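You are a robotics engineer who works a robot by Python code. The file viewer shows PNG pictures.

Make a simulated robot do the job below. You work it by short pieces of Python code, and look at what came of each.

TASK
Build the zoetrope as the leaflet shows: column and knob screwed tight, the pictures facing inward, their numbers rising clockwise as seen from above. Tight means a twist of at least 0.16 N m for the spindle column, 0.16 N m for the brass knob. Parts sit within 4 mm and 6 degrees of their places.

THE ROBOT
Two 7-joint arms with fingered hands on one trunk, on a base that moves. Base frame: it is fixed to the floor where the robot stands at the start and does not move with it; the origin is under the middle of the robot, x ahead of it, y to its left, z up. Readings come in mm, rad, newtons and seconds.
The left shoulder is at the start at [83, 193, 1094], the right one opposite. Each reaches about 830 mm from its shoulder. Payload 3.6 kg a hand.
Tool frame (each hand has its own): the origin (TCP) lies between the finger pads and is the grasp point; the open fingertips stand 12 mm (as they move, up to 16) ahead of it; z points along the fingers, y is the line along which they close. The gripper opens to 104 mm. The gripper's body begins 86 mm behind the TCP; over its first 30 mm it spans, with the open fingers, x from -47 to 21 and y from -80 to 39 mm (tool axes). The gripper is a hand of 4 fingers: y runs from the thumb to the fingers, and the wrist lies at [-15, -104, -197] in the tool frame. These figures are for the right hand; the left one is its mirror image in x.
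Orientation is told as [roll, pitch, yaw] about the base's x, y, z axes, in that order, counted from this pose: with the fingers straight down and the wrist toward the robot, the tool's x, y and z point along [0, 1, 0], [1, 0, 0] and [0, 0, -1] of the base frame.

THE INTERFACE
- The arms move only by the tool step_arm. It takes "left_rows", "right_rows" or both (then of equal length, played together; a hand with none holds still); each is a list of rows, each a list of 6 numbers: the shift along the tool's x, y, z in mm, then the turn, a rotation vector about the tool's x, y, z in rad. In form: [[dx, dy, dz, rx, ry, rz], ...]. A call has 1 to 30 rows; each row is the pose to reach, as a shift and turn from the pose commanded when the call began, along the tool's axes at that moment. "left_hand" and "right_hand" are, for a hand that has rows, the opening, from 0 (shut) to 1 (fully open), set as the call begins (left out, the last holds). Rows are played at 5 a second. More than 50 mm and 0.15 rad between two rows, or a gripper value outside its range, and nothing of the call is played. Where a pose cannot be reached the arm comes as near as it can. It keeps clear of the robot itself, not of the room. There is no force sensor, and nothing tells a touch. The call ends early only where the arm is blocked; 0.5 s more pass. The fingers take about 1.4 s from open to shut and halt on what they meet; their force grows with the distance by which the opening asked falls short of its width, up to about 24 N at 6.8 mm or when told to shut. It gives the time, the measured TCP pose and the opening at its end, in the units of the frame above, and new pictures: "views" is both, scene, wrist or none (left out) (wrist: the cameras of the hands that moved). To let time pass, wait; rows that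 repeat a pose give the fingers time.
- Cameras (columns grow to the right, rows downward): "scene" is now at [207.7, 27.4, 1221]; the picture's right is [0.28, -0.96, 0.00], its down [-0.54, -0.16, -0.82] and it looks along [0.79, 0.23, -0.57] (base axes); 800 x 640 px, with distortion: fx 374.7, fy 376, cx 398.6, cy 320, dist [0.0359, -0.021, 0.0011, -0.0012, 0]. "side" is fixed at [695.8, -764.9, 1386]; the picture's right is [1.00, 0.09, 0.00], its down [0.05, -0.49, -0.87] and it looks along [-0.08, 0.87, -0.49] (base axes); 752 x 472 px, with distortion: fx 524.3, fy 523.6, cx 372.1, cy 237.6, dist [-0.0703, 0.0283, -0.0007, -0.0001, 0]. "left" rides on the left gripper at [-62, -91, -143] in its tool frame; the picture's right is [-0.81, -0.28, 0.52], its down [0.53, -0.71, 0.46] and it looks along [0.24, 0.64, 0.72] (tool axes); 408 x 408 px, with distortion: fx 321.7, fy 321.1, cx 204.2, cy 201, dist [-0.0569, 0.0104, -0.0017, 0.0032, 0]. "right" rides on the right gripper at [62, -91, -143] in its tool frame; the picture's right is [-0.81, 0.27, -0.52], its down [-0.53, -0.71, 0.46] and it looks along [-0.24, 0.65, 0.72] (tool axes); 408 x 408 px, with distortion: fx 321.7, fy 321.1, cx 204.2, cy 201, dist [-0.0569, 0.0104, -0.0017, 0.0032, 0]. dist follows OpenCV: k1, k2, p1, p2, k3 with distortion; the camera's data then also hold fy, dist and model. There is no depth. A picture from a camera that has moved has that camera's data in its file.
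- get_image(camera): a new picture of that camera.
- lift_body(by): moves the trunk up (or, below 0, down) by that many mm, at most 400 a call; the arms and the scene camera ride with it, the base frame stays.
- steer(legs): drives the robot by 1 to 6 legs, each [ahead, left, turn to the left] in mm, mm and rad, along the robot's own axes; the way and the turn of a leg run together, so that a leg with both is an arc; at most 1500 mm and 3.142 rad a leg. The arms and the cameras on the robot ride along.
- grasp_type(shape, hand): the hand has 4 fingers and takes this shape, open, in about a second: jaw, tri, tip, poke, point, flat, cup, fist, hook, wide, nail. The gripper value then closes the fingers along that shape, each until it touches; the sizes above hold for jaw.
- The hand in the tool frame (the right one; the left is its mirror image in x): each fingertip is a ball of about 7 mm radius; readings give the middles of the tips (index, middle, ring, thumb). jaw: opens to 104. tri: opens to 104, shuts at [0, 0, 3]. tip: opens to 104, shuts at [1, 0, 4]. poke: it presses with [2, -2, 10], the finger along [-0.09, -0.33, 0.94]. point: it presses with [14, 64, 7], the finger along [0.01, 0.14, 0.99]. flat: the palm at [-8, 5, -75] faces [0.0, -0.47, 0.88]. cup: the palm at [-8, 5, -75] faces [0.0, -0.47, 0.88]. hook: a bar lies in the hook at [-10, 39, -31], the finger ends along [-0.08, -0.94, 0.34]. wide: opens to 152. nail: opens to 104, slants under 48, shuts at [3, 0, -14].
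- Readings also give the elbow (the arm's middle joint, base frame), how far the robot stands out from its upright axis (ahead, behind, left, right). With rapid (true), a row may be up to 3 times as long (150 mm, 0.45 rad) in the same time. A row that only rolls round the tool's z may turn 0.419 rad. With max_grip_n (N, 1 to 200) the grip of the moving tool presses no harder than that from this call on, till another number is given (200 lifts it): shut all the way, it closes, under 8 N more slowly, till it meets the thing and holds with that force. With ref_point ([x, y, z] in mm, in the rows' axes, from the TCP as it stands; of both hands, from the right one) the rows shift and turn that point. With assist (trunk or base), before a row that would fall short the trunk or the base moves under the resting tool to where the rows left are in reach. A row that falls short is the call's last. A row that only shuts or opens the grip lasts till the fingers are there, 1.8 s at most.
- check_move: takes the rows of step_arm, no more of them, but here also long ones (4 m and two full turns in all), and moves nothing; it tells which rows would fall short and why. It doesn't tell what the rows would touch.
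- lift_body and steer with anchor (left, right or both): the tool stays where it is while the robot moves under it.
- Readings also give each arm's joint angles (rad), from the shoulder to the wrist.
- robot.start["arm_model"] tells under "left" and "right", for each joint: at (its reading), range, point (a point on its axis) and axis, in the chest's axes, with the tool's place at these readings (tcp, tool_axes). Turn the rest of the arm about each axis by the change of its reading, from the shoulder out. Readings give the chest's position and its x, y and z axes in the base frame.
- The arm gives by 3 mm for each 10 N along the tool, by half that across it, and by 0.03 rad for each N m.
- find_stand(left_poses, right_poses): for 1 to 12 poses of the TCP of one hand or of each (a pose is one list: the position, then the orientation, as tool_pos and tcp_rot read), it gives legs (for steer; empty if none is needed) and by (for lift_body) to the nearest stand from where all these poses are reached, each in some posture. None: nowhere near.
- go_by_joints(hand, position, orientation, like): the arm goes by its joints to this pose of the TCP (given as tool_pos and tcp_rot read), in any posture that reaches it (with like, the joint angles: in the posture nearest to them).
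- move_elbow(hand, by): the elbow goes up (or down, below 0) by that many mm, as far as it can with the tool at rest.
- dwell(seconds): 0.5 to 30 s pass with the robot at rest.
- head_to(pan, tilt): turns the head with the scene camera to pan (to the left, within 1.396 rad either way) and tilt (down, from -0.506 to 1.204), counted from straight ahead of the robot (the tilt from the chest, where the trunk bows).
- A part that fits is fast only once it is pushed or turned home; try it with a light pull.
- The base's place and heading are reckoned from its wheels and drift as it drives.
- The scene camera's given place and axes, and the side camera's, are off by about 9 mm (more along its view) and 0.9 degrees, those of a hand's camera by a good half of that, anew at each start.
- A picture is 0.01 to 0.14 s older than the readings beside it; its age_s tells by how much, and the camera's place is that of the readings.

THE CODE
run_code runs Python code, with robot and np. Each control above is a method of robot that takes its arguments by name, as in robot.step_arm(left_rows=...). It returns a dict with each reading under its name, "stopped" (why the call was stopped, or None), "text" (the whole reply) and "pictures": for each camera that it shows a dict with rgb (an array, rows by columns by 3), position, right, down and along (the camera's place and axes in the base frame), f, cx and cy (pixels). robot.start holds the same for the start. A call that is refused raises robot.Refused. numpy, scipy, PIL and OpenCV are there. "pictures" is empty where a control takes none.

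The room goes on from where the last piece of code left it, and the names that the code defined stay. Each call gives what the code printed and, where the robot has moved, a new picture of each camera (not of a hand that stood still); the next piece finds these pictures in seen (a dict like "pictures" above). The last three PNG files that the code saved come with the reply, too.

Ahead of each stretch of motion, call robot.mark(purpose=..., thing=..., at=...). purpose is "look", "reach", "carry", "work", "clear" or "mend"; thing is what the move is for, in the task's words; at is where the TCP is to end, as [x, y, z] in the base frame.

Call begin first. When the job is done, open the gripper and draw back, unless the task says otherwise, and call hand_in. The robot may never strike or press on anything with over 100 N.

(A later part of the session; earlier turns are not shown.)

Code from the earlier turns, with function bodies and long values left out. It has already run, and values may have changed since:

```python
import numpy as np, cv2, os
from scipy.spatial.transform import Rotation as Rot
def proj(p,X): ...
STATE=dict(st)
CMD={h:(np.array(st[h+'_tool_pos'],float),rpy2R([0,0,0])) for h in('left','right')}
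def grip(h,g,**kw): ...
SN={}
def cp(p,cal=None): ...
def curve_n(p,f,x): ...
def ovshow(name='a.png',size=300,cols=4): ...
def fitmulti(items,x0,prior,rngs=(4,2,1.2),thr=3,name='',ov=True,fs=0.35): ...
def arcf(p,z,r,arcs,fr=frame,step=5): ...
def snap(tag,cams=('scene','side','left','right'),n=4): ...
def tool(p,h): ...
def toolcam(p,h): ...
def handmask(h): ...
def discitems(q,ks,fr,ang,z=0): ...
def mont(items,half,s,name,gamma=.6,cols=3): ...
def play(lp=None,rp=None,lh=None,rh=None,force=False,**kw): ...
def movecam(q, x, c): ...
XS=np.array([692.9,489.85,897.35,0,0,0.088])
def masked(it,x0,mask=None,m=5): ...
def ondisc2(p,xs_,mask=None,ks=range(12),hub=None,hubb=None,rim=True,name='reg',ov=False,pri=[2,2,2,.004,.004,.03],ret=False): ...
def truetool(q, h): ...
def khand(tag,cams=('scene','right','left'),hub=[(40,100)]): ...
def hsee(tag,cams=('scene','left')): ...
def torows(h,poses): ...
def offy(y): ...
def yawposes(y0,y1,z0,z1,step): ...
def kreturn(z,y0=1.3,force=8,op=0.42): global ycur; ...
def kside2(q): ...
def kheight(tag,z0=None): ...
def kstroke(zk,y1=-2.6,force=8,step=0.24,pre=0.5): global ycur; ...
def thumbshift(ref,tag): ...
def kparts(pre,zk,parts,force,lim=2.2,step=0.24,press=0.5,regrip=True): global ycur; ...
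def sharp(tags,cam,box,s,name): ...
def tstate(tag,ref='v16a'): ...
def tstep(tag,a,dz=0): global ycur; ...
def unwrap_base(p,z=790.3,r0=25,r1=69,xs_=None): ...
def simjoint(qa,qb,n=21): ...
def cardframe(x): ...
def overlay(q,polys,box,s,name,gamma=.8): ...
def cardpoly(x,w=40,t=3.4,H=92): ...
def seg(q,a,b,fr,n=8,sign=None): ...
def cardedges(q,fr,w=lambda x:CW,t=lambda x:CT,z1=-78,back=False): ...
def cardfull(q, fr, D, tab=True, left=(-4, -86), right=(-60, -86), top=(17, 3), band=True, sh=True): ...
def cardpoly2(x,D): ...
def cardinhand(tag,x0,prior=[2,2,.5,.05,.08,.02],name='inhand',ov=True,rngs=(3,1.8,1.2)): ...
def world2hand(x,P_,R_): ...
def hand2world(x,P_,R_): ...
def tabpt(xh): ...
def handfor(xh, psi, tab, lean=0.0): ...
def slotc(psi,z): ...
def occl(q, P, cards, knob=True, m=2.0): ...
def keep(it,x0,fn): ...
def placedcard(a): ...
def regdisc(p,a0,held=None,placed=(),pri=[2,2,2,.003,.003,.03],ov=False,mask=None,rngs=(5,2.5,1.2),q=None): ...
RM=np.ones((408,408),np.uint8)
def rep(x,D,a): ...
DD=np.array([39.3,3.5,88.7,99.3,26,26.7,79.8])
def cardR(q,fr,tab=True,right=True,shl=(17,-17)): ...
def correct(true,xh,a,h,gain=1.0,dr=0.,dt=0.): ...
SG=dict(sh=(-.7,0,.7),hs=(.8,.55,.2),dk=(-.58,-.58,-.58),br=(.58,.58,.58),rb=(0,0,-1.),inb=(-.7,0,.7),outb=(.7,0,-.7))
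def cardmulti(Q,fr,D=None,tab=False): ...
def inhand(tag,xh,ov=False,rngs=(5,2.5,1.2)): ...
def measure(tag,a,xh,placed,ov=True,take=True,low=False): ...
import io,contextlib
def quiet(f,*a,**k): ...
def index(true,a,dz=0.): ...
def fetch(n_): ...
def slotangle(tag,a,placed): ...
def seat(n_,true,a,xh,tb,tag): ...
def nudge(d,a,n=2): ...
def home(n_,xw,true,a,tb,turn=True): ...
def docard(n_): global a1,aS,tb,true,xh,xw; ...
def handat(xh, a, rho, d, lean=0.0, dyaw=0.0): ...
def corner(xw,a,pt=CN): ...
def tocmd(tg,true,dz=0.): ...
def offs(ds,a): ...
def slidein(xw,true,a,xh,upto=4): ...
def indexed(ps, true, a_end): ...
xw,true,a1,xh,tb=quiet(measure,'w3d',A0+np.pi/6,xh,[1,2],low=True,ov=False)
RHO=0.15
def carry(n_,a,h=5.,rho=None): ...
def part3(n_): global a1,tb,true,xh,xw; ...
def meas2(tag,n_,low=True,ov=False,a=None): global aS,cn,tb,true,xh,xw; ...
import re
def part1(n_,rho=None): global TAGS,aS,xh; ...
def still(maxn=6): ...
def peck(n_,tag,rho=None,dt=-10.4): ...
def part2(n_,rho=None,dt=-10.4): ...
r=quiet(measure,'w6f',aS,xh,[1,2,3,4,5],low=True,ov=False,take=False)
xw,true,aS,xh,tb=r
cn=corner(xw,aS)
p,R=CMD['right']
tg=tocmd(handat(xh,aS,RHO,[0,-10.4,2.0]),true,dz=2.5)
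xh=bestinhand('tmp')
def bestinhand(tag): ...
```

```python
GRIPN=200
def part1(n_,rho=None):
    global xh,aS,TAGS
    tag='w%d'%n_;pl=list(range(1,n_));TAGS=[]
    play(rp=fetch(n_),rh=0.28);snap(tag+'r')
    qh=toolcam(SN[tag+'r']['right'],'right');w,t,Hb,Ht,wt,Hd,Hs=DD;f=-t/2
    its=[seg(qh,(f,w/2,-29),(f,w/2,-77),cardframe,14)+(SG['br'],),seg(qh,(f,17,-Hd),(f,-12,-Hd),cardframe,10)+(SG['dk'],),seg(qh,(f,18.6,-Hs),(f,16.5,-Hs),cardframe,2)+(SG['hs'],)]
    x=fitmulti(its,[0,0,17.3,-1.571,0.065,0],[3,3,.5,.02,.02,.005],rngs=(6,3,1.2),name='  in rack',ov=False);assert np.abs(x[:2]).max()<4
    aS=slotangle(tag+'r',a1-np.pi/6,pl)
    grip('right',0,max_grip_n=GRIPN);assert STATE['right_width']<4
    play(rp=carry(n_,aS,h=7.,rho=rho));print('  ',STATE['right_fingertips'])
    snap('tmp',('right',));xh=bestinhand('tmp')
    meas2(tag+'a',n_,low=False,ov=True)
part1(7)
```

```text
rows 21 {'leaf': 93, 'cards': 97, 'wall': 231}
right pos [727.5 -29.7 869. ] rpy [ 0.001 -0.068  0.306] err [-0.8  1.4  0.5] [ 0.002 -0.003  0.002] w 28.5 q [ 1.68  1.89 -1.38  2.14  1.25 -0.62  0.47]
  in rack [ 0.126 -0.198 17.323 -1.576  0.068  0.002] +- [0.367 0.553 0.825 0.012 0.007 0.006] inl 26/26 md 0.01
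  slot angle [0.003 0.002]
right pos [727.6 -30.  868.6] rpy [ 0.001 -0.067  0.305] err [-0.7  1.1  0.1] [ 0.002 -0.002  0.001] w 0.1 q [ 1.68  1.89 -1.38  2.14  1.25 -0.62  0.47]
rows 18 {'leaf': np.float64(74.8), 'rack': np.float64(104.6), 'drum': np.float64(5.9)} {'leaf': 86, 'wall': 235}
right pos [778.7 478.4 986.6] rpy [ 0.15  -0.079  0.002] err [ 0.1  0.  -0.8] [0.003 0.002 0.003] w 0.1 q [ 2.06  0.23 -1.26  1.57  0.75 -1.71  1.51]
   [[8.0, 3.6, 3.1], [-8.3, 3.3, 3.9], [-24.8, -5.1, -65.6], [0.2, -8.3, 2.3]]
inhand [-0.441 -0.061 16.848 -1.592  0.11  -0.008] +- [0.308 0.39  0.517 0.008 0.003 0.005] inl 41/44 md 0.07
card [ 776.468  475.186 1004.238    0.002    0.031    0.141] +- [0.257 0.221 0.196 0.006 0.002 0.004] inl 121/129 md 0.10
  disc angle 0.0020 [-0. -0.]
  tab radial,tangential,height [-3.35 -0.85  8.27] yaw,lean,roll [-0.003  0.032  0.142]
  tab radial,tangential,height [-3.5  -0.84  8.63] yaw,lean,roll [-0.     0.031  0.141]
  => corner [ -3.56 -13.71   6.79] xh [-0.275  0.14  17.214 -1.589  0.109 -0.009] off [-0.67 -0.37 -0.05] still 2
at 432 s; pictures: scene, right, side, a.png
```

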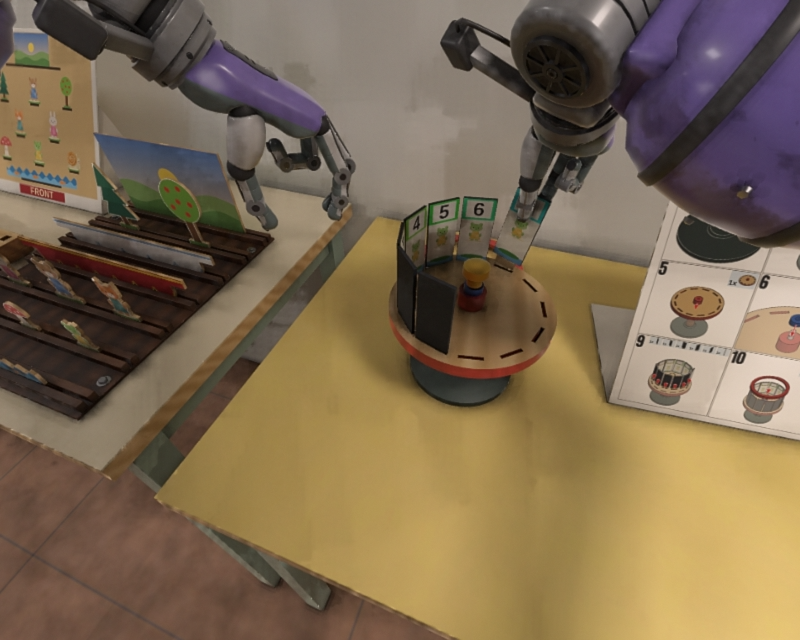

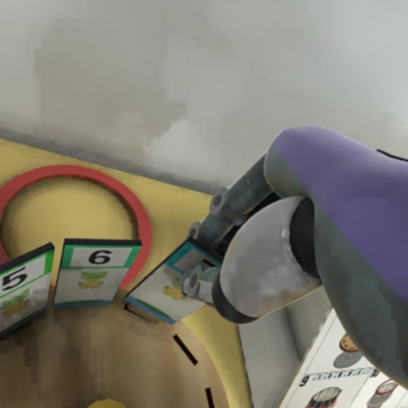

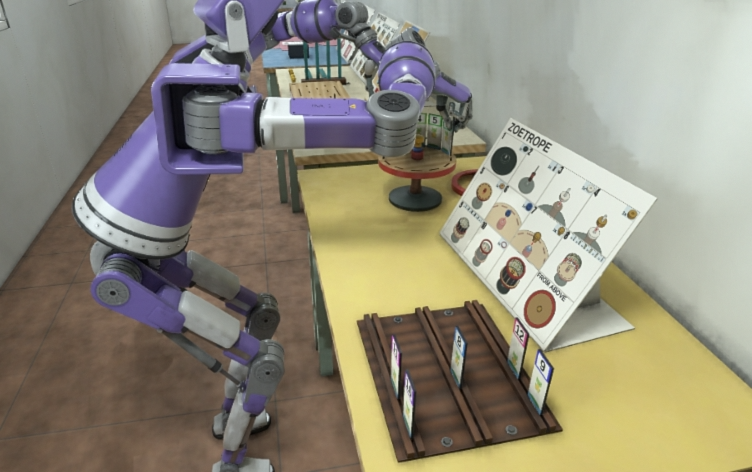

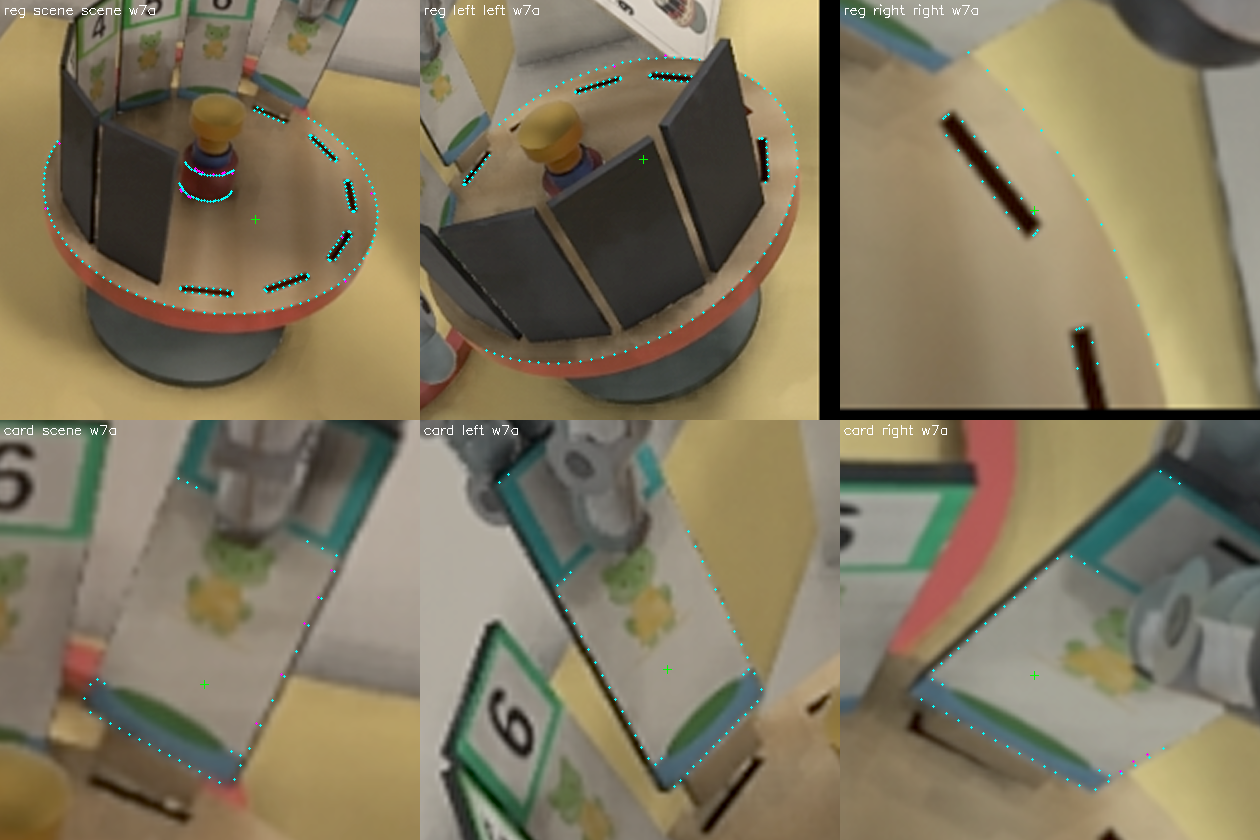

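```python
XH0=np.array([-0.3,0.1,17.2,-1.585,0.108,-0.005])
part2(7)
if cn[2]<-1.2 and abs(cn[0])<0.9: part3(7)
```

```text
right pos [780.4 481.4 978.3] rpy [ 0.157 -0.11  -0.001] err [ 0.9  0.4 -0.2] [0.002 0.001 0.   ] w 0.1 q [ 2.04  0.23 -1.28  1.58  0.71 -1.69  1.53]
inhand [-0.324 -0.043 17.12  -1.592  0.116 -0.009] +- [0.309 0.403 0.54  0.008 0.003 0.005] inl 41/44 md 0.09
card [777.39  478.588 995.157  -0.005   0.006   0.148] +- [0.286 0.24  0.217 0.006 0.003 0.004] inl 120/129 md 0.10
  disc angle -0.0009 [-0.002 -0.004]
  tab radial,tangential,height [-0.21  3.63 -0.07] yaw,lean,roll [0.    0.006 0.149]
  tab radial,tangential,height [-0.07  3.51 -0.4 ] yaw,lean,roll [-0.004  0.006  0.148]
  => corner [-0.14 -9.35 -2.32] xh [-0.451 -0.095 16.809 -1.596  0.115 -0.01 ] off [-0.37  0.67  0.22] still 2
right pos [779.2 482.3 976.9] rpy [ 0.077 -0.115 -0.007] err [-0.1  0.4  1.2] [0.001 0.002 0.004] w 0.1 q [ 2.07  0.18 -1.31  1.52  0.71 -1.74  1.5 ]
inhand [-0.579 -0.375 16.737 -1.59   0.122 -0.004] +- [0.306 0.384 0.513 0.008 0.003 0.005] inl 42/44 md 0.10
card [777.329 480.436 992.901  -0.012   0.006   0.075] +- [0.292 0.245 0.224 0.007 0.002 0.005] inl 122/129 md 0.11
  disc angle -0.0249 [-0.006 -0.006]
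  tab radial,tangential,height [ 0.11  0.05 -3.91] yaw,lean,roll [0.009 0.008 0.075]
  tab radial,tangential,height [-0.09  0.13 -3.47] yaw,lean,roll [0.013 0.006 0.075]
  => corner [  0.07 -12.83  -4.44] xh [-0.453 -0.123 17.2   -1.586  0.121 -0.003] off [-0.09  0.28  0.2 ] still 2
  left corner [-0.25 13.09 -2.49]
right pos [765.8 536.1 967.9] rpy [ 0.001 -0.127  0.572] err [ 0.3  0.3 -0.5] [ 0.003 -0.003  0.   ] w 0.1 q [ 2.06  0.18 -1.31  1.48  0.82 -1.38  1.  ]
inhand [-0.398 -0.238 17.136 -1.59   0.125 -0.013] +- [0.324 0.374 0.504 0.008 0.003 0.006] inl 42/44 md 0.08
card [762.641 534.246 987.028   0.55   -0.011  -0.01 ] +- [0.459 0.339 0.46  0.009 0.004 0.006] inl 63/75 md 0.16
  disc angle 0.5486 [-0.009 -0.011]
  tab radial,tangential,height [  0.67   0.05 -11.57] yaw,lean,roll [-0.004 -0.003 -0.009]
  tab radial,tangential,height [-0.29  0.55 -9.61] yaw,lean,roll [ 0.001 -0.011 -0.01 ]
at 437 s; pictures: scene, right, side, b.png
```

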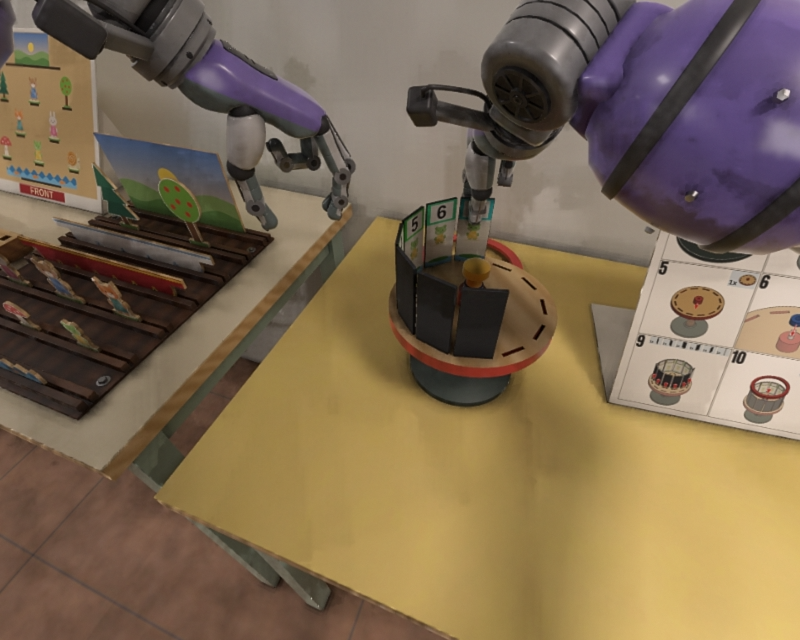

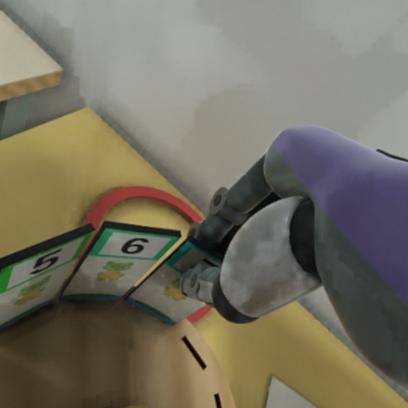

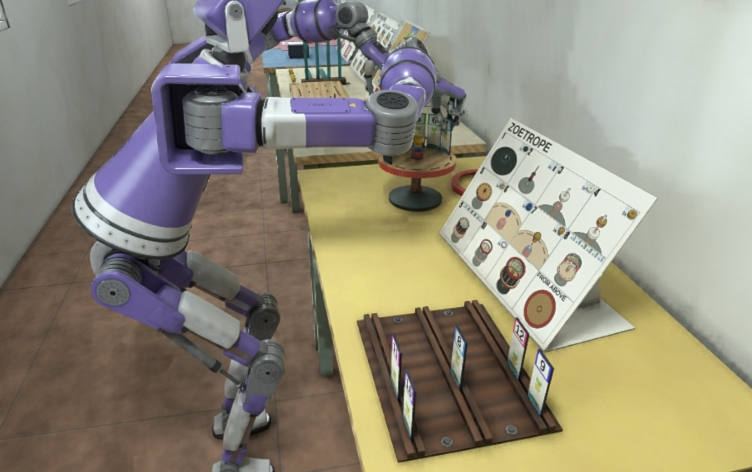

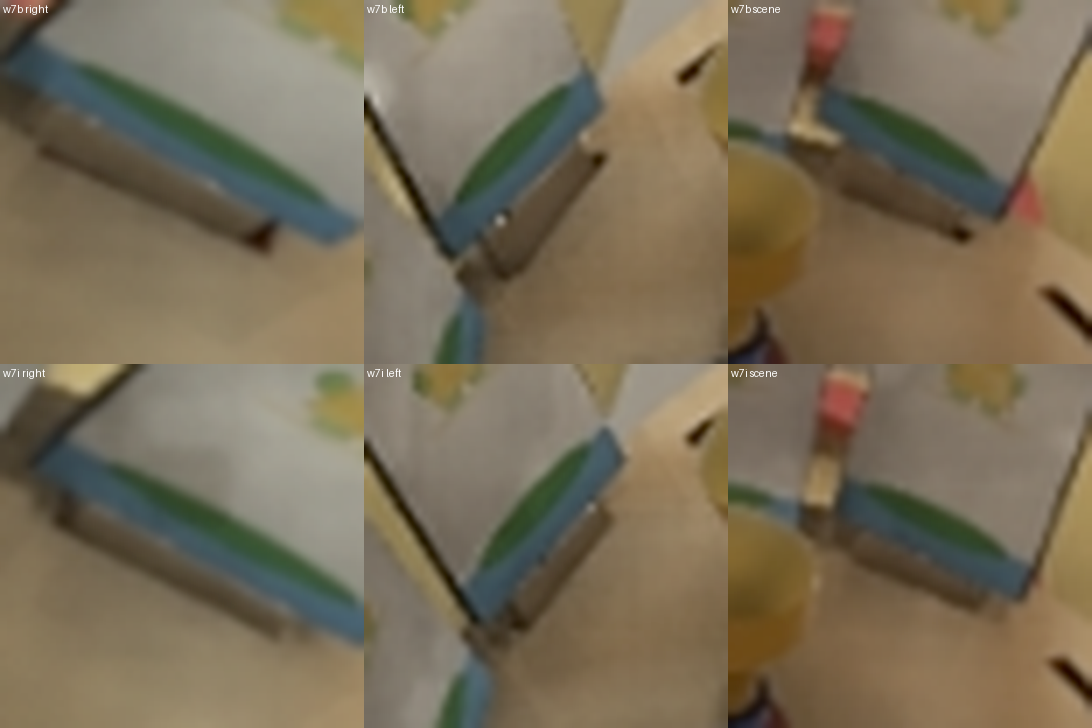

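```python
part1(8);part2(8)
if cn[2]<-1.2 and abs(cn[0])<0.9: part3(8)
```

```text
rows 24 {'leaf': 94, 'cards': 42, 'wall': 229}
right pos [ 770.3 -168.9  867.5] rpy [ 0.    -0.069  0.305] err [-0.9 -0.1 -1. ] [ 0.001 -0.004  0.001] w 31.4 q [ 1.85  1.84 -1.53  1.6   1.9  -0.65 -0.39]
  in rack [ 0.438 -2.052 17.339 -1.574  0.072  0.   ] +- [0.36  0.56  0.831 0.011 0.006 0.005] inl 26/26 md 0.02
  slot angle [0.031 0.03 ]
right pos [ 770.4 -168.6  867.4] rpy [-0.001 -0.069  0.307] err [-0.8  0.2 -1.1] [ 0.    -0.004  0.003] w 1.9 q [ 1.85  1.84 -1.53  1.6   1.9  -0.65 -0.39]
rows 21 {'leaf': np.float64(75.3), 'rack': np.float64(89.3), 'drum': np.float64(5.9)} {'leaf': 87, 'wall': 236}
right pos [779.2 480.8 988.1] rpy [ 0.155 -0.108  0.032] err [-0.3 -0.7  0.5] [0.001 0.001 0.004] w 0.1 q [ 2.06  0.23 -1.26  1.58  0.73 -1.69  1.49]
   [[8.8, 4.5, 4.1], [-10.7, 5.5, 3.8], [-25.6, -4.0, -65.2], [-1.0, -8.3, 1.7]]
inhand [-0.898 -0.651 16.867 -1.55   0.161 -0.017] +- [0.297 0.374 0.512 0.007 0.003 0.005] inl 44/44 md 0.09
card [ 777.542  478.272 1004.489    0.078    0.051    0.133] +- [0.269 0.211 0.197 0.005 0.003 0.004] inl 125/129 md 0.08
  disc angle 0.0301 [-0. -0.]
  tab radial,tangential,height [-5.84 -1.   10.  ] yaw,lean,roll [0.05  0.046 0.135]
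  tab radial,tangential,height [-5.4  -1.22  8.84] yaw,lean,roll [0.048 0.051 0.133]
  => corner [ -4.87 -14.1    7.12] xh [-1.141 -1.377 15.643 -1.553  0.165 -0.019] off [-1.74  0.3   1.51] still 3
right pos [779.2 484.5 978.4] rpy [ 0.174 -0.156 -0.026] err [-0.8  1.  -0.1] [-0.     0.003 -0.003] w 0.1 q [ 2.04  0.22 -1.29  1.61  0.65 -1.7   1.57]
inhand [-1.312 -1.599 15.623 -1.55   0.169 -0.014] +- [0.314 0.383 0.492 0.008 0.004 0.006] inl 41/44 md 0.10
card [777.453 479.686 994.611   0.025   0.002   0.155] +- [0.3   0.252 0.243 0.006 0.002 0.004] inl 119/129 md 0.11
  disc angle 0.0359 [0.005 0.006]
  tab radial,tangential,height [ 0.65  2.02 -2.04] yaw,lean,roll [-0.014  0.007  0.155]
  tab radial,tangential,height [ 0.08  2.17 -0.84] yaw,lean,roll [-0.011  0.002  0.155]
  => corner [ -0.06 -10.67  -2.85] xh [-0.987 -0.815 16.923 -1.546  0.165 -0.013] off [-0.68  0.03 -0.34] still 4
right pos [779.5 485.8 976.1] rpy [ 0.092 -0.166 -0.018] err [-0.5 -0.3 -0. ] [ 0.001 -0.001  0.005] w 0.0 q [ 2.06  0.17 -1.32  1.55  0.65 -1.74  1.53]
inhand [-0.407 -0.52  16.811 -1.493  0.168  0.021] +- [0.325 0.389 0.558 0.008 0.003 0.006] inl 43/44 md 0.09
card [776.671 484.018 992.481   0.076  -0.004   0.097] +- [0.311 0.243 0.253 0.006 0.002 0.004] inl 122/128 md 0.10
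  disc angle 0.0382 [0.02  0.021]
  tab radial,tangential,height [-0.43  0.65 -3.71] yaw,lean,roll [ 0.037 -0.005  0.098]
  tab radial,tangential,height [-0.5   0.58 -3.7 ] yaw,lean,roll [ 0.037 -0.004  0.097]
  => corner [ -0.01 -12.35  -4.96] xh [-0.363 -0.545 16.825 -1.492  0.169  0.019] off [-1.04 -0.2  -0.24] still 2
  left corner [-0.98 13.51 -2.45]
right pos [766.7 536.3 969.7] rpy [-0.008 -0.174  0.485] err [-0.3  0.2  0.5] [ 0.002 -0.004  0.005] w 0.0 q [ 2.09  0.16 -1.36  1.5   0.76 -1.42  1.13]
inhand [-0.308 -1.649 16.825 -1.497  0.196 -0.008] +- [0.323 0.375 0.481 0.007 0.004 0.006] inl 44/44 md 0.08
card [764.896 536.387 987.356   0.557   0.022  -0.034] +- [0.421 0.362 0.362 0.006 0.004 0.006] inl 79/81 md 0.10
  disc angle 0.5314 [-0.027 -0.027]
  tab radial,tangential,height [-0.14  0.18 -9.84] yaw,lean,roll [ 0.025  0.023 -0.029]
  tab radial,tangential,height [-0.49  0.2  -9.21] yaw,lean,roll [ 0.026  0.022 -0.034]
at 455 s; pictures: scene, right, side, a.png, b.png
```

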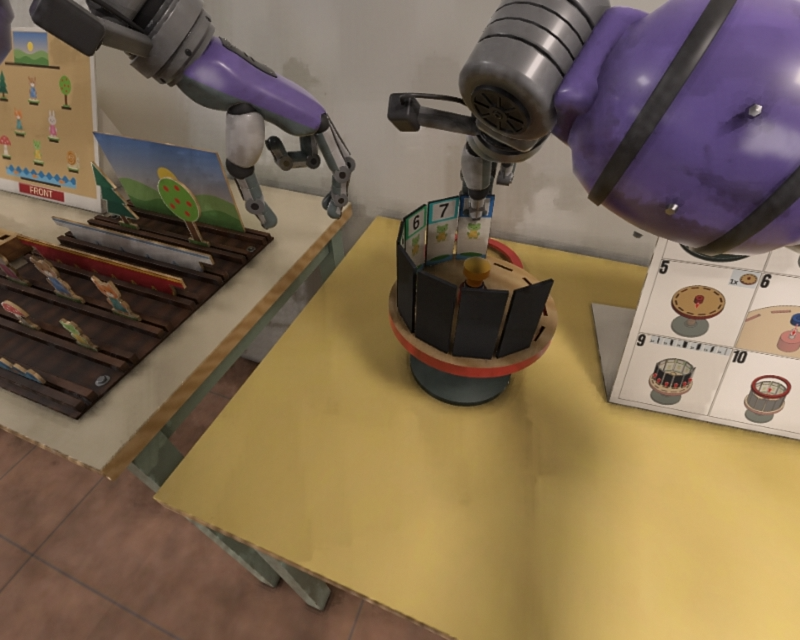

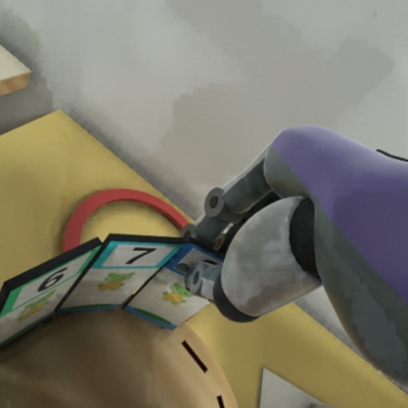

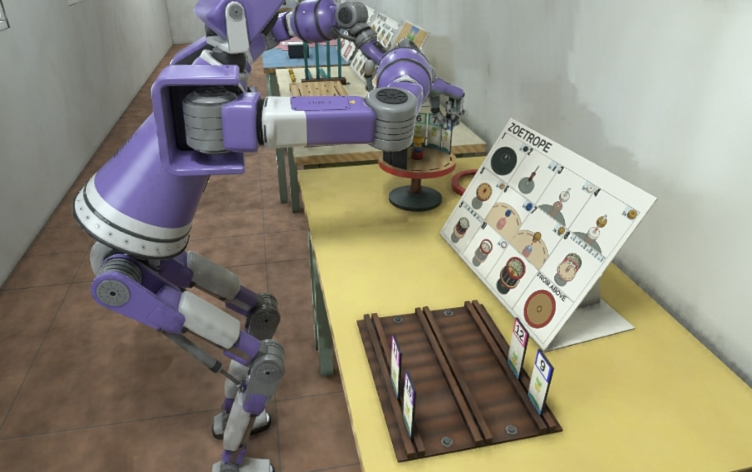

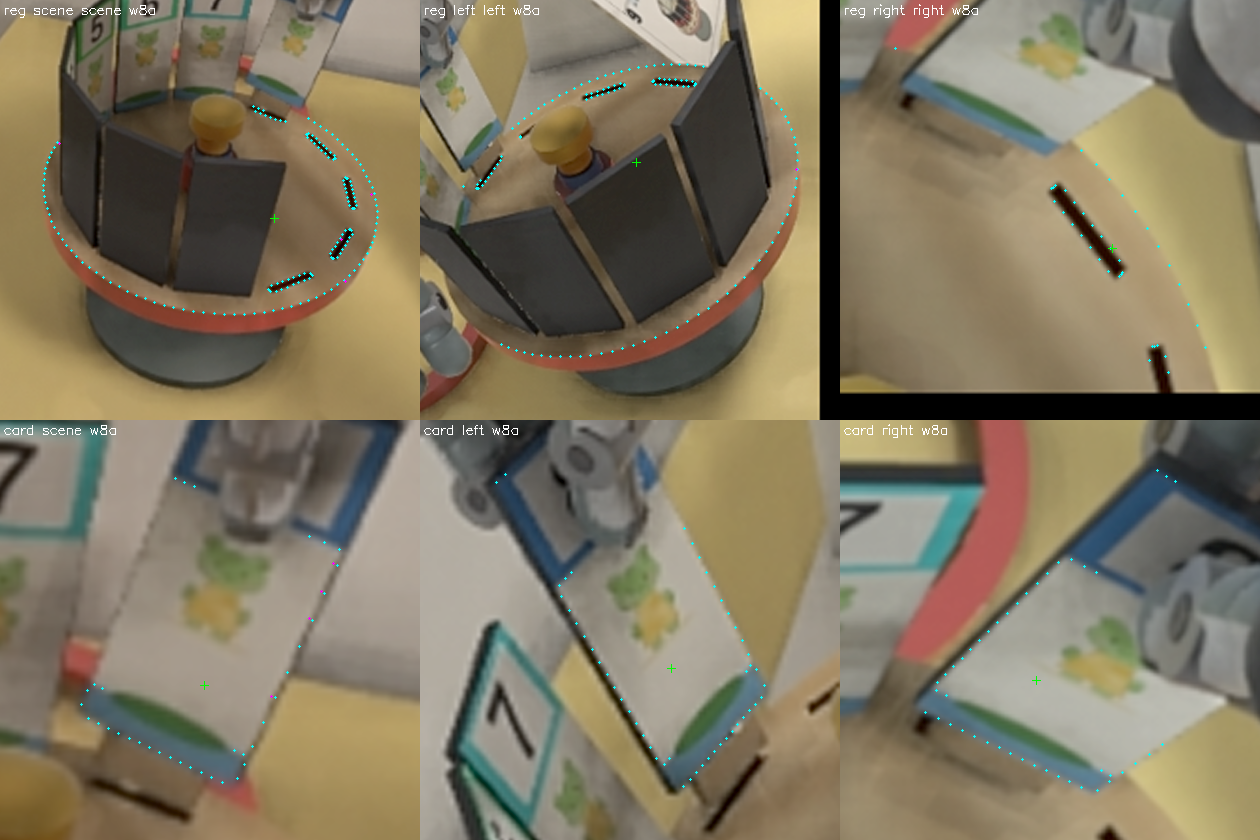

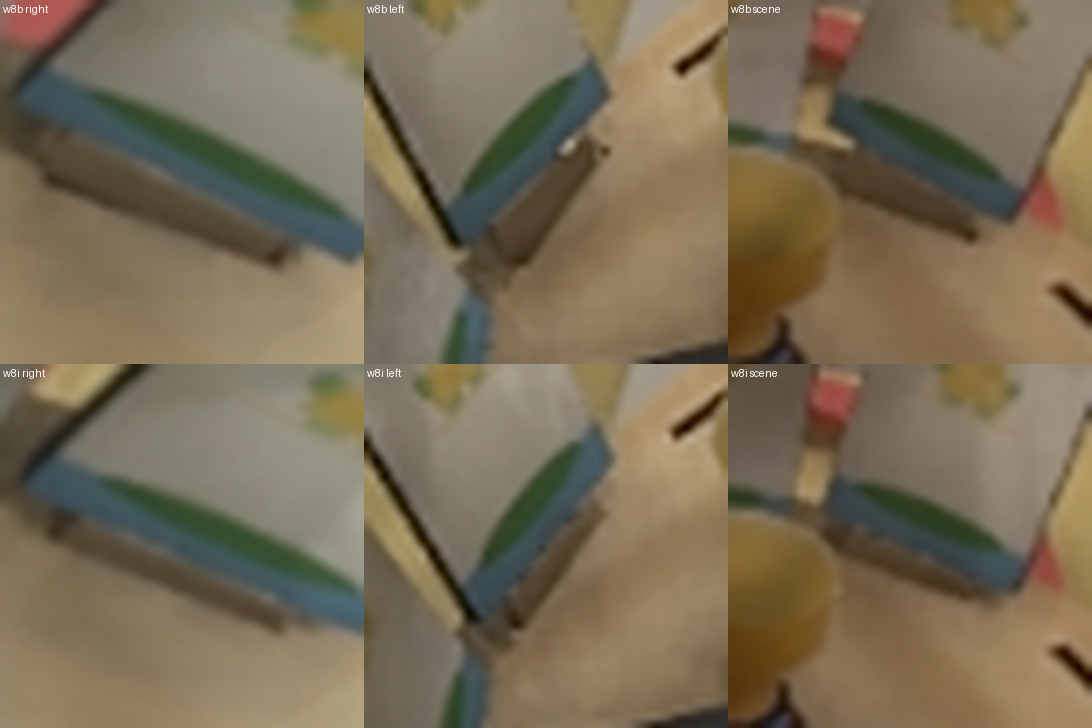

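```python
def placeditems(q,ks,fr,a,cards,mask):
    w,t,Hb,Ht,wt,Hd,Hs=DD;z0=np.zeros(6);its=[];o=np.array(q['position'])
    for k in ks:
        xk=placedcard(a+k*np.pi/6)+np.array([0,0,0.45,0,0,0]);ck,Rk=cardframe(xk)
        def frk(x,ck=ck,Rk=Rk):
            c,R=fr(x);return c+R@(ck-XS[:3]),R@Rk
        v=Rk.T@(o-ck+np.array([0,0,85.]));face=v[0]/np.hypot(v[0],v[1]);oth=[c for c in cards if np.linalg.norm(c[:2]-xk[:2])>10];new=[]
        def signed(A,B,n,inside,col):
            it=seg(q,A,B,frk,n);uv,nn=curve_n(q,it[1],z0);ui=proj(q,(ck+Rk@np.array(inside,float))[None])[0]
            s=np.sign(((ui-uv.mean(0))*nn.mean(0)).sum());return it+(tuple(s*np.array(col)),)
        if face>0.45:
            new.append(signed((t/2,-16,-Hb),(t/2,16,-Hb),5,(t/2,0,-Hb+5),SG['dk']))
            for s_ in(-1,1):
                xx=t/2 if s_*(v[1]-s_*w/2)<0 else -t/2
                new.append(signed((xx,s_*w/2,-Hb+4),(xx,s_*w/2,-Hb+16),5,(xx,0,-Hb+10),SG['dk']))
        elif face<-0.45:
            new.append(signed((-t/2,-16,-Hb),(-t/2,16,-Hb),7,(-t/2,0,-Hb+5),SG['sh']))
            for s_ in(-1,1): new.append(signed((-t/2,s_*w/2,-Hb+1.8),(-t/2,s_*w/2,-Hb+6.5),2,(-t/2,0,-Hb+4),SG['sh']))
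        its+=[keep(masked(i,z0,mask),z0,lambda q,P:occl(q,P,oth,m=1.2)) for i in new]
    return [i for i in its if i]
def regall(S,c_,a,pl,xw,low,pri,ov=False,slots=True,pc=True):
    q=cp(S[c_]);c=XS[:3].copy();fr=lambda x:(c+x[:3],Rot.from_rotvec(x[3:6]).as_matrix());z=np.zeros(6);mask={'right':RM,'left':handmask('left'),'scene':None}[c_]
    cards=[placedcard(a+k_*np.pi/6) for k_ in pl]+([xw] if xw is not None else [])
    its=discitems(q,[k_ for k_ in range(12) if k_ not in pl and not(low and k_==0) and slots],fr,lambda x:a)+[arcf(q,0,98,[(0,357)],fr,3)]
    its=[keep(masked(i,z,mask),z,lambda q,P:occl(q,P,cards)) for i in its]
    if pc: its+=placeditems(q,pl,fr,a,cards,mask)
    x=fitmulti([i for i in its if i],z,pri,name='reg '+c_,rngs=(4,2.5,1.2),ov=ov);return movecam(q,x,c),x
pl=list(range(1,8))
for t_,a_ in(('w8a',0.0301),('w8b',0.0359),('w8i',0.0382)):
    print(t_)
    for c_ in('left','scene','right'):
        xk=np.r_[slotc(a_,998),a_,0,0.14]
        regall(SN[t_],c_,a_,pl,xk,True,[2,2,2,.003,.003,.06 if c_!='right' else .004],pc=False)
        regall(SN[t_],c_,a_+0.0,pl,xk,True,[2,2,2,.003,.003,.06 if c_!='right' else .004],slots=False,ov=t_=='w8b')
ovshow('a.png',520,3)
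```

```text
w8a
reg left [ 0.511 -0.177  0.87  -0.001 -0.001  0.001] +- [0.292 0.375 0.589 0.003 0.002 0.003] inl 115/119 md 0.08
reg left [ 0.482 -0.22   0.78  -0.001 -0.001  0.003] +- [0.232 0.257 0.413 0.003 0.002 0.002] inl 112/129 md 0.11
reg scene [ 0.268 -0.28  -0.447 -0.001 -0.     0.   ] +- [0.353 0.124 0.388 0.003 0.002 0.002] inl 155/165 md 0.09
reg scene [ 0.348 -0.243 -0.612 -0.001 -0.001  0.005] +- [0.393 0.185 0.425 0.003 0.002 0.003] inl 107/132 md 0.10
reg right [ 1.348 -0.525 -0.616  0.     0.001 -0.005] +- [0.624 0.682 1.529 0.005 0.005 0.006] inl 41/41 md 0.14
reg right [ 1.512 -0.981 -1.588 -0.    -0.     0.003] +- [0.62  0.258 1.113 0.005 0.005 0.005] inl 31/33 md 0.11
w8b
reg left [ 0.58   0.095  1.084 -0.003 -0.001 -0.   ] +- [0.32  0.401 0.644 0.003 0.002 0.003] inl 114/118 md 0.09
reg left [ 0.629 -0.044  0.835 -0.004 -0.001  0.002] +- [0.244 0.267 0.43  0.003 0.002 0.002] inl 110/129 md 0.10
reg scene [ 0.326 -0.116 -0.361 -0.004  0.001  0.   ] +- [0.343 0.12  0.378 0.003 0.002 0.003] inl 158/165 md 0.09
reg scene [ 0.339 -0.123 -0.47  -0.005  0.     0.004] +- [0.377 0.168 0.397 0.003 0.002 0.003] inl 110/132 md 0.10
reg right [-0.116  0.869  0.21  -0.    -0.     0.001] +- [0.585 0.592 1.297 0.005 0.005 0.005] inl 39/41 md 0.12
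reg right [ 0.567  0.525 -0.961 -0.001  0.     0.005] +- [0.736 0.373 1.219 0.005 0.005 0.007] inl 26/34 md 0.12
w8i
reg left [ 0.491  0.113  1.528 -0.001 -0.004  0.001] +- [0.307 0.372 0.595 0.003 0.002 0.003] inl 113/119 md 0.09
reg left [ 0.643 -0.154  1.078 -0.003 -0.005  0.001] +- [0.255 0.274 0.439 0.003 0.002 0.002] inl 108/129 md 0.11
reg scene [ 0.369 -0.164 -0.178 -0.003 -0.003  0.001] +- [0.377 0.127 0.402 0.003 0.002 0.002] inl 159/165 md 0.09
reg scene [ 0.421 -0.15  -0.338 -0.004 -0.003  0.004] +- [0.405 0.184 0.415 0.003 0.003 0.003] inl 112/132 md 0.10
reg right [ 0.656 -0.026  0.078  0.    -0.    -0.001] +- [0.609 0.648 1.262 0.005 0.005 0.005] inl 39/41 md 0.10
reg right [ 1.331 -0.758 -1.303 -0.    -0.     0.004] +- [0.619 0.277 0.978 0.005 0.005 0.005] inl 27/32 md 0.09
at 455 s; pictures: a.png
```

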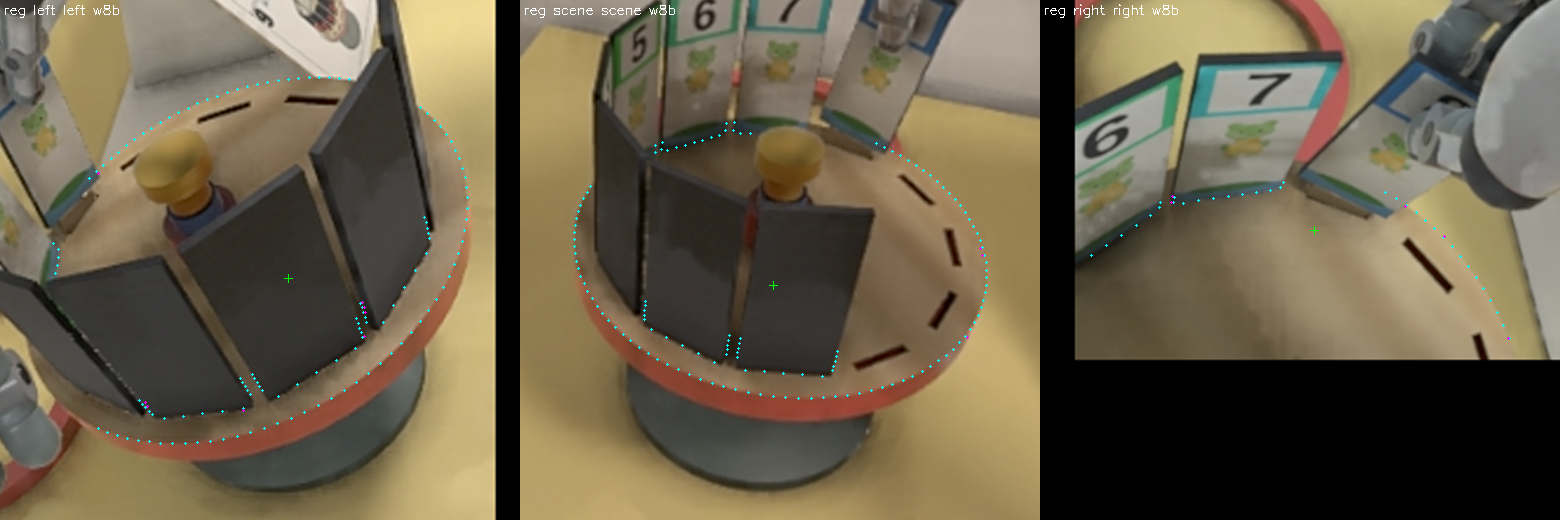

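```python
_pi0=placeditems
def placeditems(q,ks,fr,a,cards,mask): return _pi0(q,ks,fr,a+0.003,cards,mask)
def measure(tag,a,xh,placed,ov=True,take=True,low=False):
    if take: snap(tag,('scene','left','right'))
    S=SN[tag];xh1=inhand(tag,xh);P_,R_=tool(S['right'],'right');xw=hand2world(xh1,P_,R_);pl=list(placed);a0=a
    for it in range(2):
        ang=[regall(S,c_,a,pl,xw,low,[2,2,2,.003,.003,.06])[1][5] for c_ in('left','scene')];a=a+np.mean(ang)
        if np.abs(ang).max()<0.01: break
    Q={c_:regall(S,c_,a,pl,xw,low,[2,2,2,.003,.003,.004],ov=ov)[0] for c_ in('scene','left','right')}
    P_,R_=truetool(Q['right'],'right');xw=hand2world(xh1,P_,R_);cards=[placedcard(a+k*np.pi/6) for k in pl]
    its=[keep(i,xw,lambda q,P:occl(q,P,cards)&(P[:,2]>897.8)) for i in cardmulti(Q,cardframe)];its=[i for i in its if i]
    x=fitmulti(its,xw,[1,1,1,.03,.03,.03],rngs=(2,1.2),name='card',ov=ov);print('  disc angle %.4f'%a,np.round(ang,4));rep(xw,DD,a);tb=rep(x,DD,a)
    if ov: ovshow('a.png',420,3)
    return x,(P_,R_),a,world2hand(x,P_,R_),tb
def slotangle(tag,a,placed):
    for it in range(2):
        b=io.StringIO()
        with contextlib.redirect_stdout(b): ang=[regall(SN[tag],c_,a,list(placed),None,False,[2,2,2,.003,.003,.06])[1][5] for c_ in('left','scene')]
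        print('  slot angle',np.round(a+np.array(ang),4));a=a+np.mean(ang)
        if np.abs(ang).max()<0.01: break
    assert abs(ang[0]-ang[1])<0.012
    return a
r=quiet(measure,'w8b',0.02,np.array([-0.987,-0.815,16.923,-1.546,0.165,-0.013]),list(range(1,8)),ov=False,take=False,low=True);print(corner(r[0],r[2]))
XH0=np.array([-0.4,-0.2,17.0,-1.575,0.12,-0.008])
part1(9);part2(9)
if cn[2]<-1.2 and abs(cn[0])<0.9: part3(9)
```

```text
inhand [-0.965 -0.803 16.858 -1.551  0.164 -0.015] +- [0.317 0.379 0.512 0.008 0.003 0.006] inl 40/44 md 0.07
card [777.396 479.79  994.864   0.024   0.003   0.156] +- [0.299 0.253 0.233 0.006 0.003 0.004] inl 120/129 md 0.11
  disc angle 0.0357 [-0.001  0.001]
  tab radial,tangential,height [-0.14  2.34 -0.35] yaw,lean,roll [-0.014  0.002  0.155]
  tab radial,tangential,height [-0.07  2.38 -0.58] yaw,lean,roll [-0.012  0.003  0.156]
[ -0.222 -10.46   -2.599]
rows 25 {'leaf': 84, 'cards': 41, 'wall': 230}
right pos [ 883.1 -208.7  867.3] rpy [ 0.001 -0.066  0.303] err [-0.5  0.4 -1.2] [ 0.001 -0.001 -0.001] w 29.7 q [ 1.58  1.39 -1.03  0.87  1.94 -0.92 -0.7 ]
  in rack [-0.493 -1.225 17.36  -1.571  0.07   0.002] +- [0.378 0.565 0.837 0.012 0.007 0.006] inl 26/26 md 0.05
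  slot angle [0.018 0.016]
right pos [ 883.3 -208.7  867.4] rpy [-0.001 -0.066  0.302] err [-0.3  0.4 -1.1] [-0.001 -0.001 -0.002] w 0.1 q [ 1.58  1.39 -1.03  0.87  1.93 -0.92 -0.7 ]
rows 22 {'leaf': np.float64(69.8), 'rack': np.float64(32.9), 'drum': np.float64(5.9)} {'leaf': 84, 'wall': 237}
right pos [778.8 481.7 988.4] rpy [ 0.161 -0.12   0.002] err [-0.4  1.2  0.6] [ 0.002 -0.001  0.   ] w 0.1 q [ 2.04  0.22 -1.25  1.59  0.69 -1.7   1.51]
   [[6.9, 4.0, 3.7], [-7.9, 3.4, 4.0], [-25.1, -3.8, -66.8], [-0.7, -8.4, 3.6]]
inhand [-2.069 -1.798 14.015 -1.621  0.124 -0.014] +- [0.329 0.399 0.482 0.008 0.004 0.006] inl 42/44 md 0.10
card [ 777.472  477.827 1004.586   -0.025    0.003    0.149] +- [0.29  0.238 0.215 0.007 0.003 0.004] inl 118/129 md 0.11
  disc angle 0.0166 [ 0.001 -0.001]
  tab radial,tangential,height [1.84 1.18 6.6 ] yaw,lean,roll [-0.043  0.011  0.151]
  tab radial,tangential,height [0.71 1.28 9.03] yaw,lean,roll [-0.042  0.003  0.149]
  => corner [  0.16 -11.57   7.11] xh [-1.276 -0.15  16.611 -1.618  0.116 -0.016] off [0.02 1.29 0.64] still 2
right pos [777.3 482.6 979.5] rpy [ 0.159 -0.122  0.044] err [-1.3  1.   0.9] [-0.001 -0.     0.   ] w 0.1 q [ 2.03  0.24 -1.28  1.61  0.7  -1.66  1.5 ]
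inhand [-1.22  -0.144 16.588 -1.619  0.112 -0.019] +- [0.323 0.412 0.493 0.009 0.004 0.006] inl 40/44 md 0.08
card [776.145 478.939 996.396   0.016  -0.005   0.147] +- [0.318 0.242 0.229 0.007 0.003 0.004] inl 115/129 md 0.10
  disc angle 0.0161 [ 0.001 -0.002]
  tab radial,tangential,height [-0.03  2.11  0.01] yaw,lean,roll [-0.004 -0.003  0.145]
  tab radial,tangential,height [-0.44  2.27  0.81] yaw,lean,roll [-0.    -0.005  0.147]
  => corner [ -0.43 -10.59  -1.09] xh [-1.06   0.315 17.421 -1.615  0.111 -0.017] off [-0.25  1.27  0.98] still 2
at 469 s; pictures: scene, right, side, a.png, b.png
```

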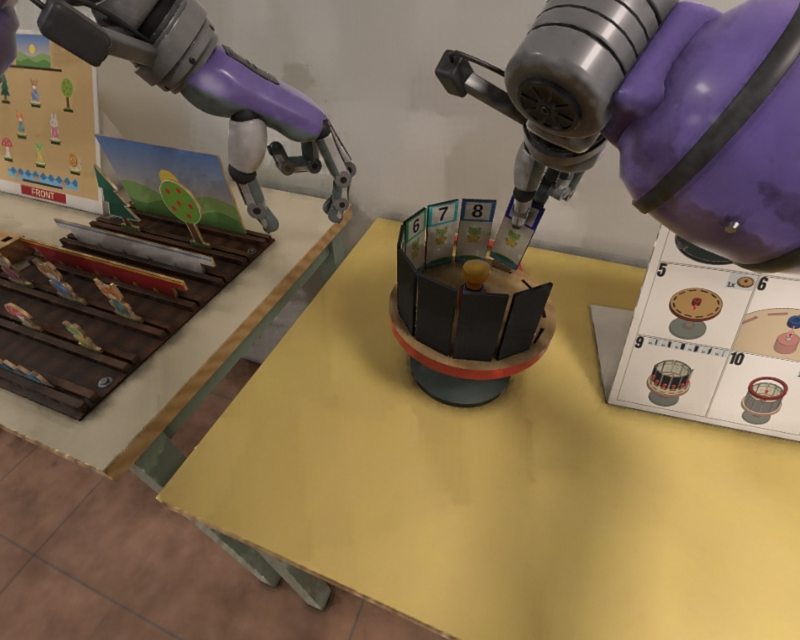

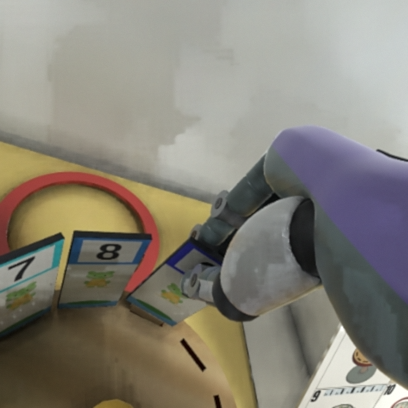

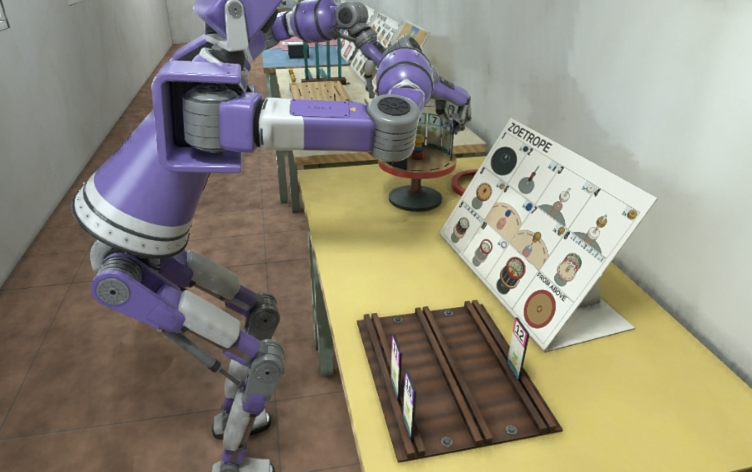

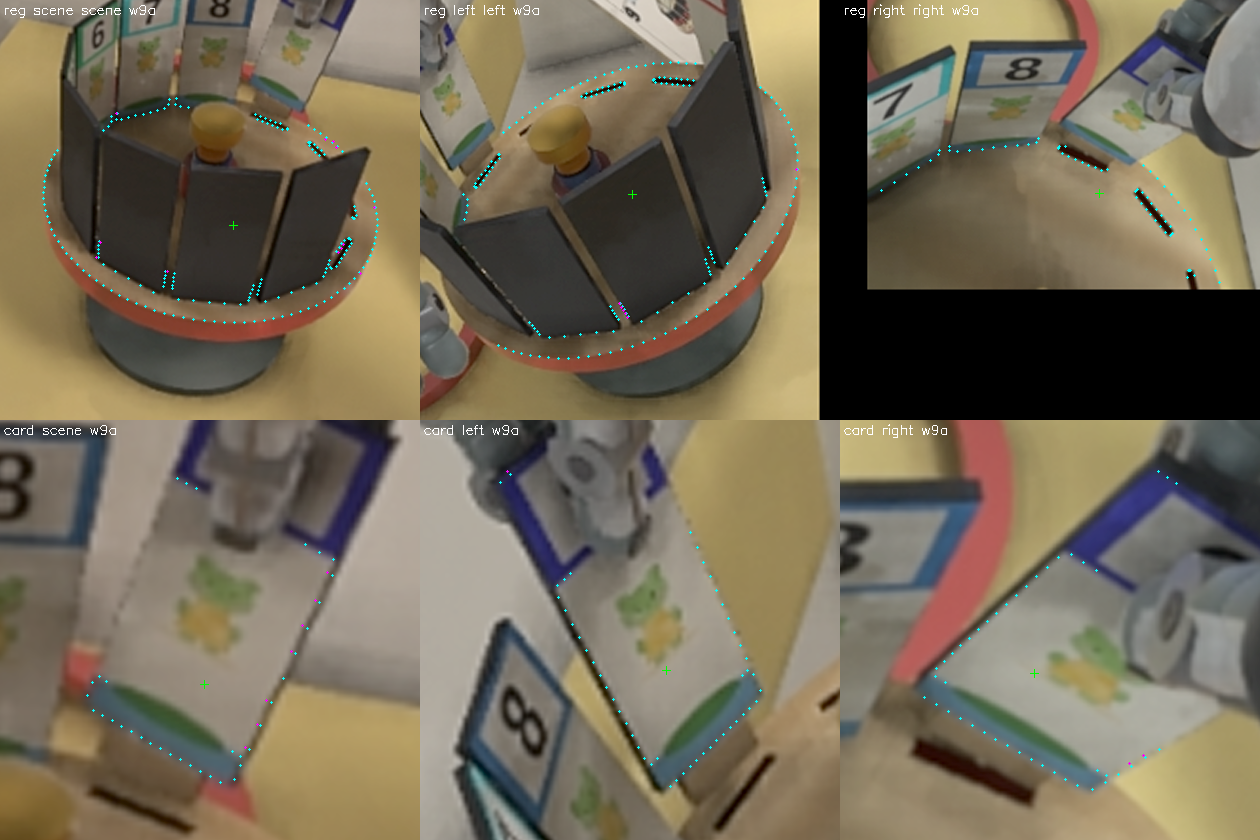

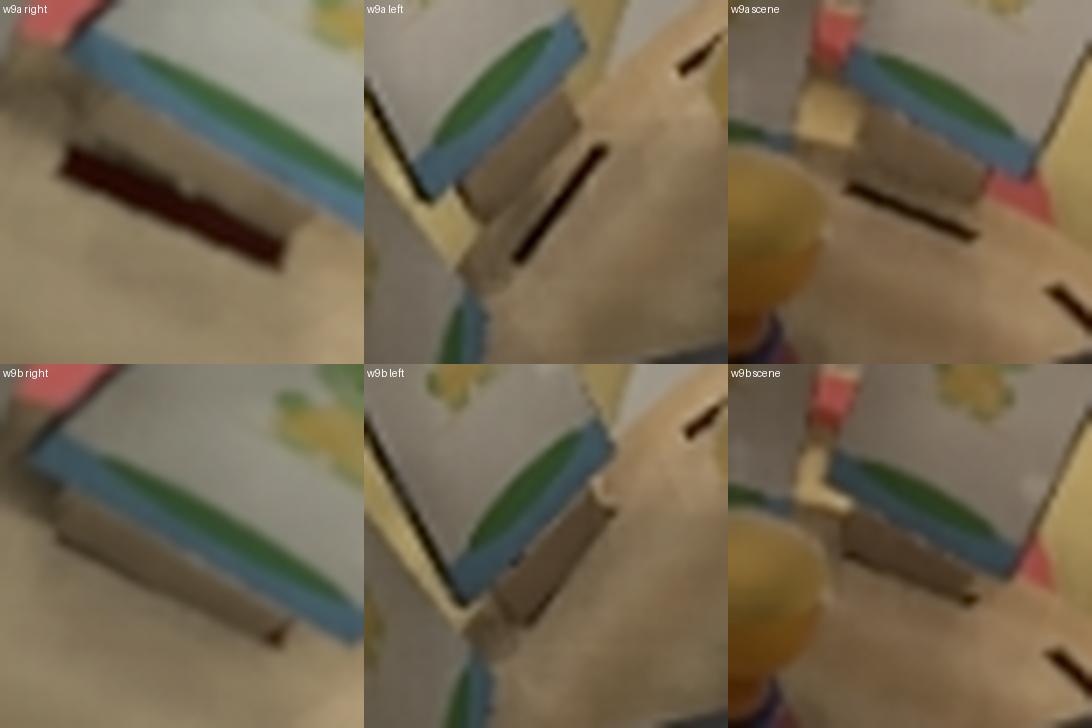

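```python
cn[2]=min(cn[2],-1.25);part3(9)
```

```text
right pos [779.7 483.8 975.1] rpy [ 0.08  -0.118  0.031] err [0.1 0.2 0.7] [-0.001 -0.004  0.002] w 0.1 q [ 2.05  0.19 -1.3   1.53  0.7  -1.71  1.47]
inhand [-1.893  0.406 17.301 -1.594  0.122  0.01 ] +- [0.327 0.42  0.569 0.008 0.003 0.006] inl 44/44 md 0.11
card [777.652 481.507 991.762   0.014   0.007   0.092] +- [0.293 0.273 0.236 0.006 0.003 0.005] inl 127/129 md 0.11
  disc angle 0.0052 [0.007 0.007]
  tab radial,tangential,height [-0.14  0.48 -4.22] yaw,lean,roll [0.011 0.006 0.093]
  tab radial,tangential,height [-0.08  0.34 -4.46] yaw,lean,roll [0.009 0.007 0.092]
  => corner [  0.03 -12.61  -5.66] xh [-1.989  0.287 17.056 -1.596  0.123  0.01 ] off [0.17 1.28 0.63] still 4
  left corner [-0.19 13.28 -3.27]
right pos [764.9 535.8 968.8] rpy [-0.012 -0.124  0.586] err [ 0.1 -0.3  0.7] [ 0.002 -0.004 -0.002] w 0.1 q [ 2.05  0.17 -1.31  1.47  0.81 -1.38  0.99]
inhand [-1.98   0.301 16.973 -1.594  0.124  0.007] +- [0.313 0.392 0.52  0.008 0.004 0.005] inl 42/44 md 0.10
card [763.711 533.562 986.521   0.558  -0.005  -0.   ] +- [0.591 0.309 0.569 0.009 0.006 0.005] inl 59/75 md 0.21
  disc angle 0.5459 [-0.001  0.001]
  tab radial,tangential,height [  0.1    0.4  -10.74] yaw,lean,roll [ 0.011 -0.002 -0.   ]
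  tab radial,tangential,height [ -0.27   0.59 -10.13] yaw,lean,roll [ 0.012 -0.005 -0.   ]
at 473 s; pictures: scene, right, side, b.png
```

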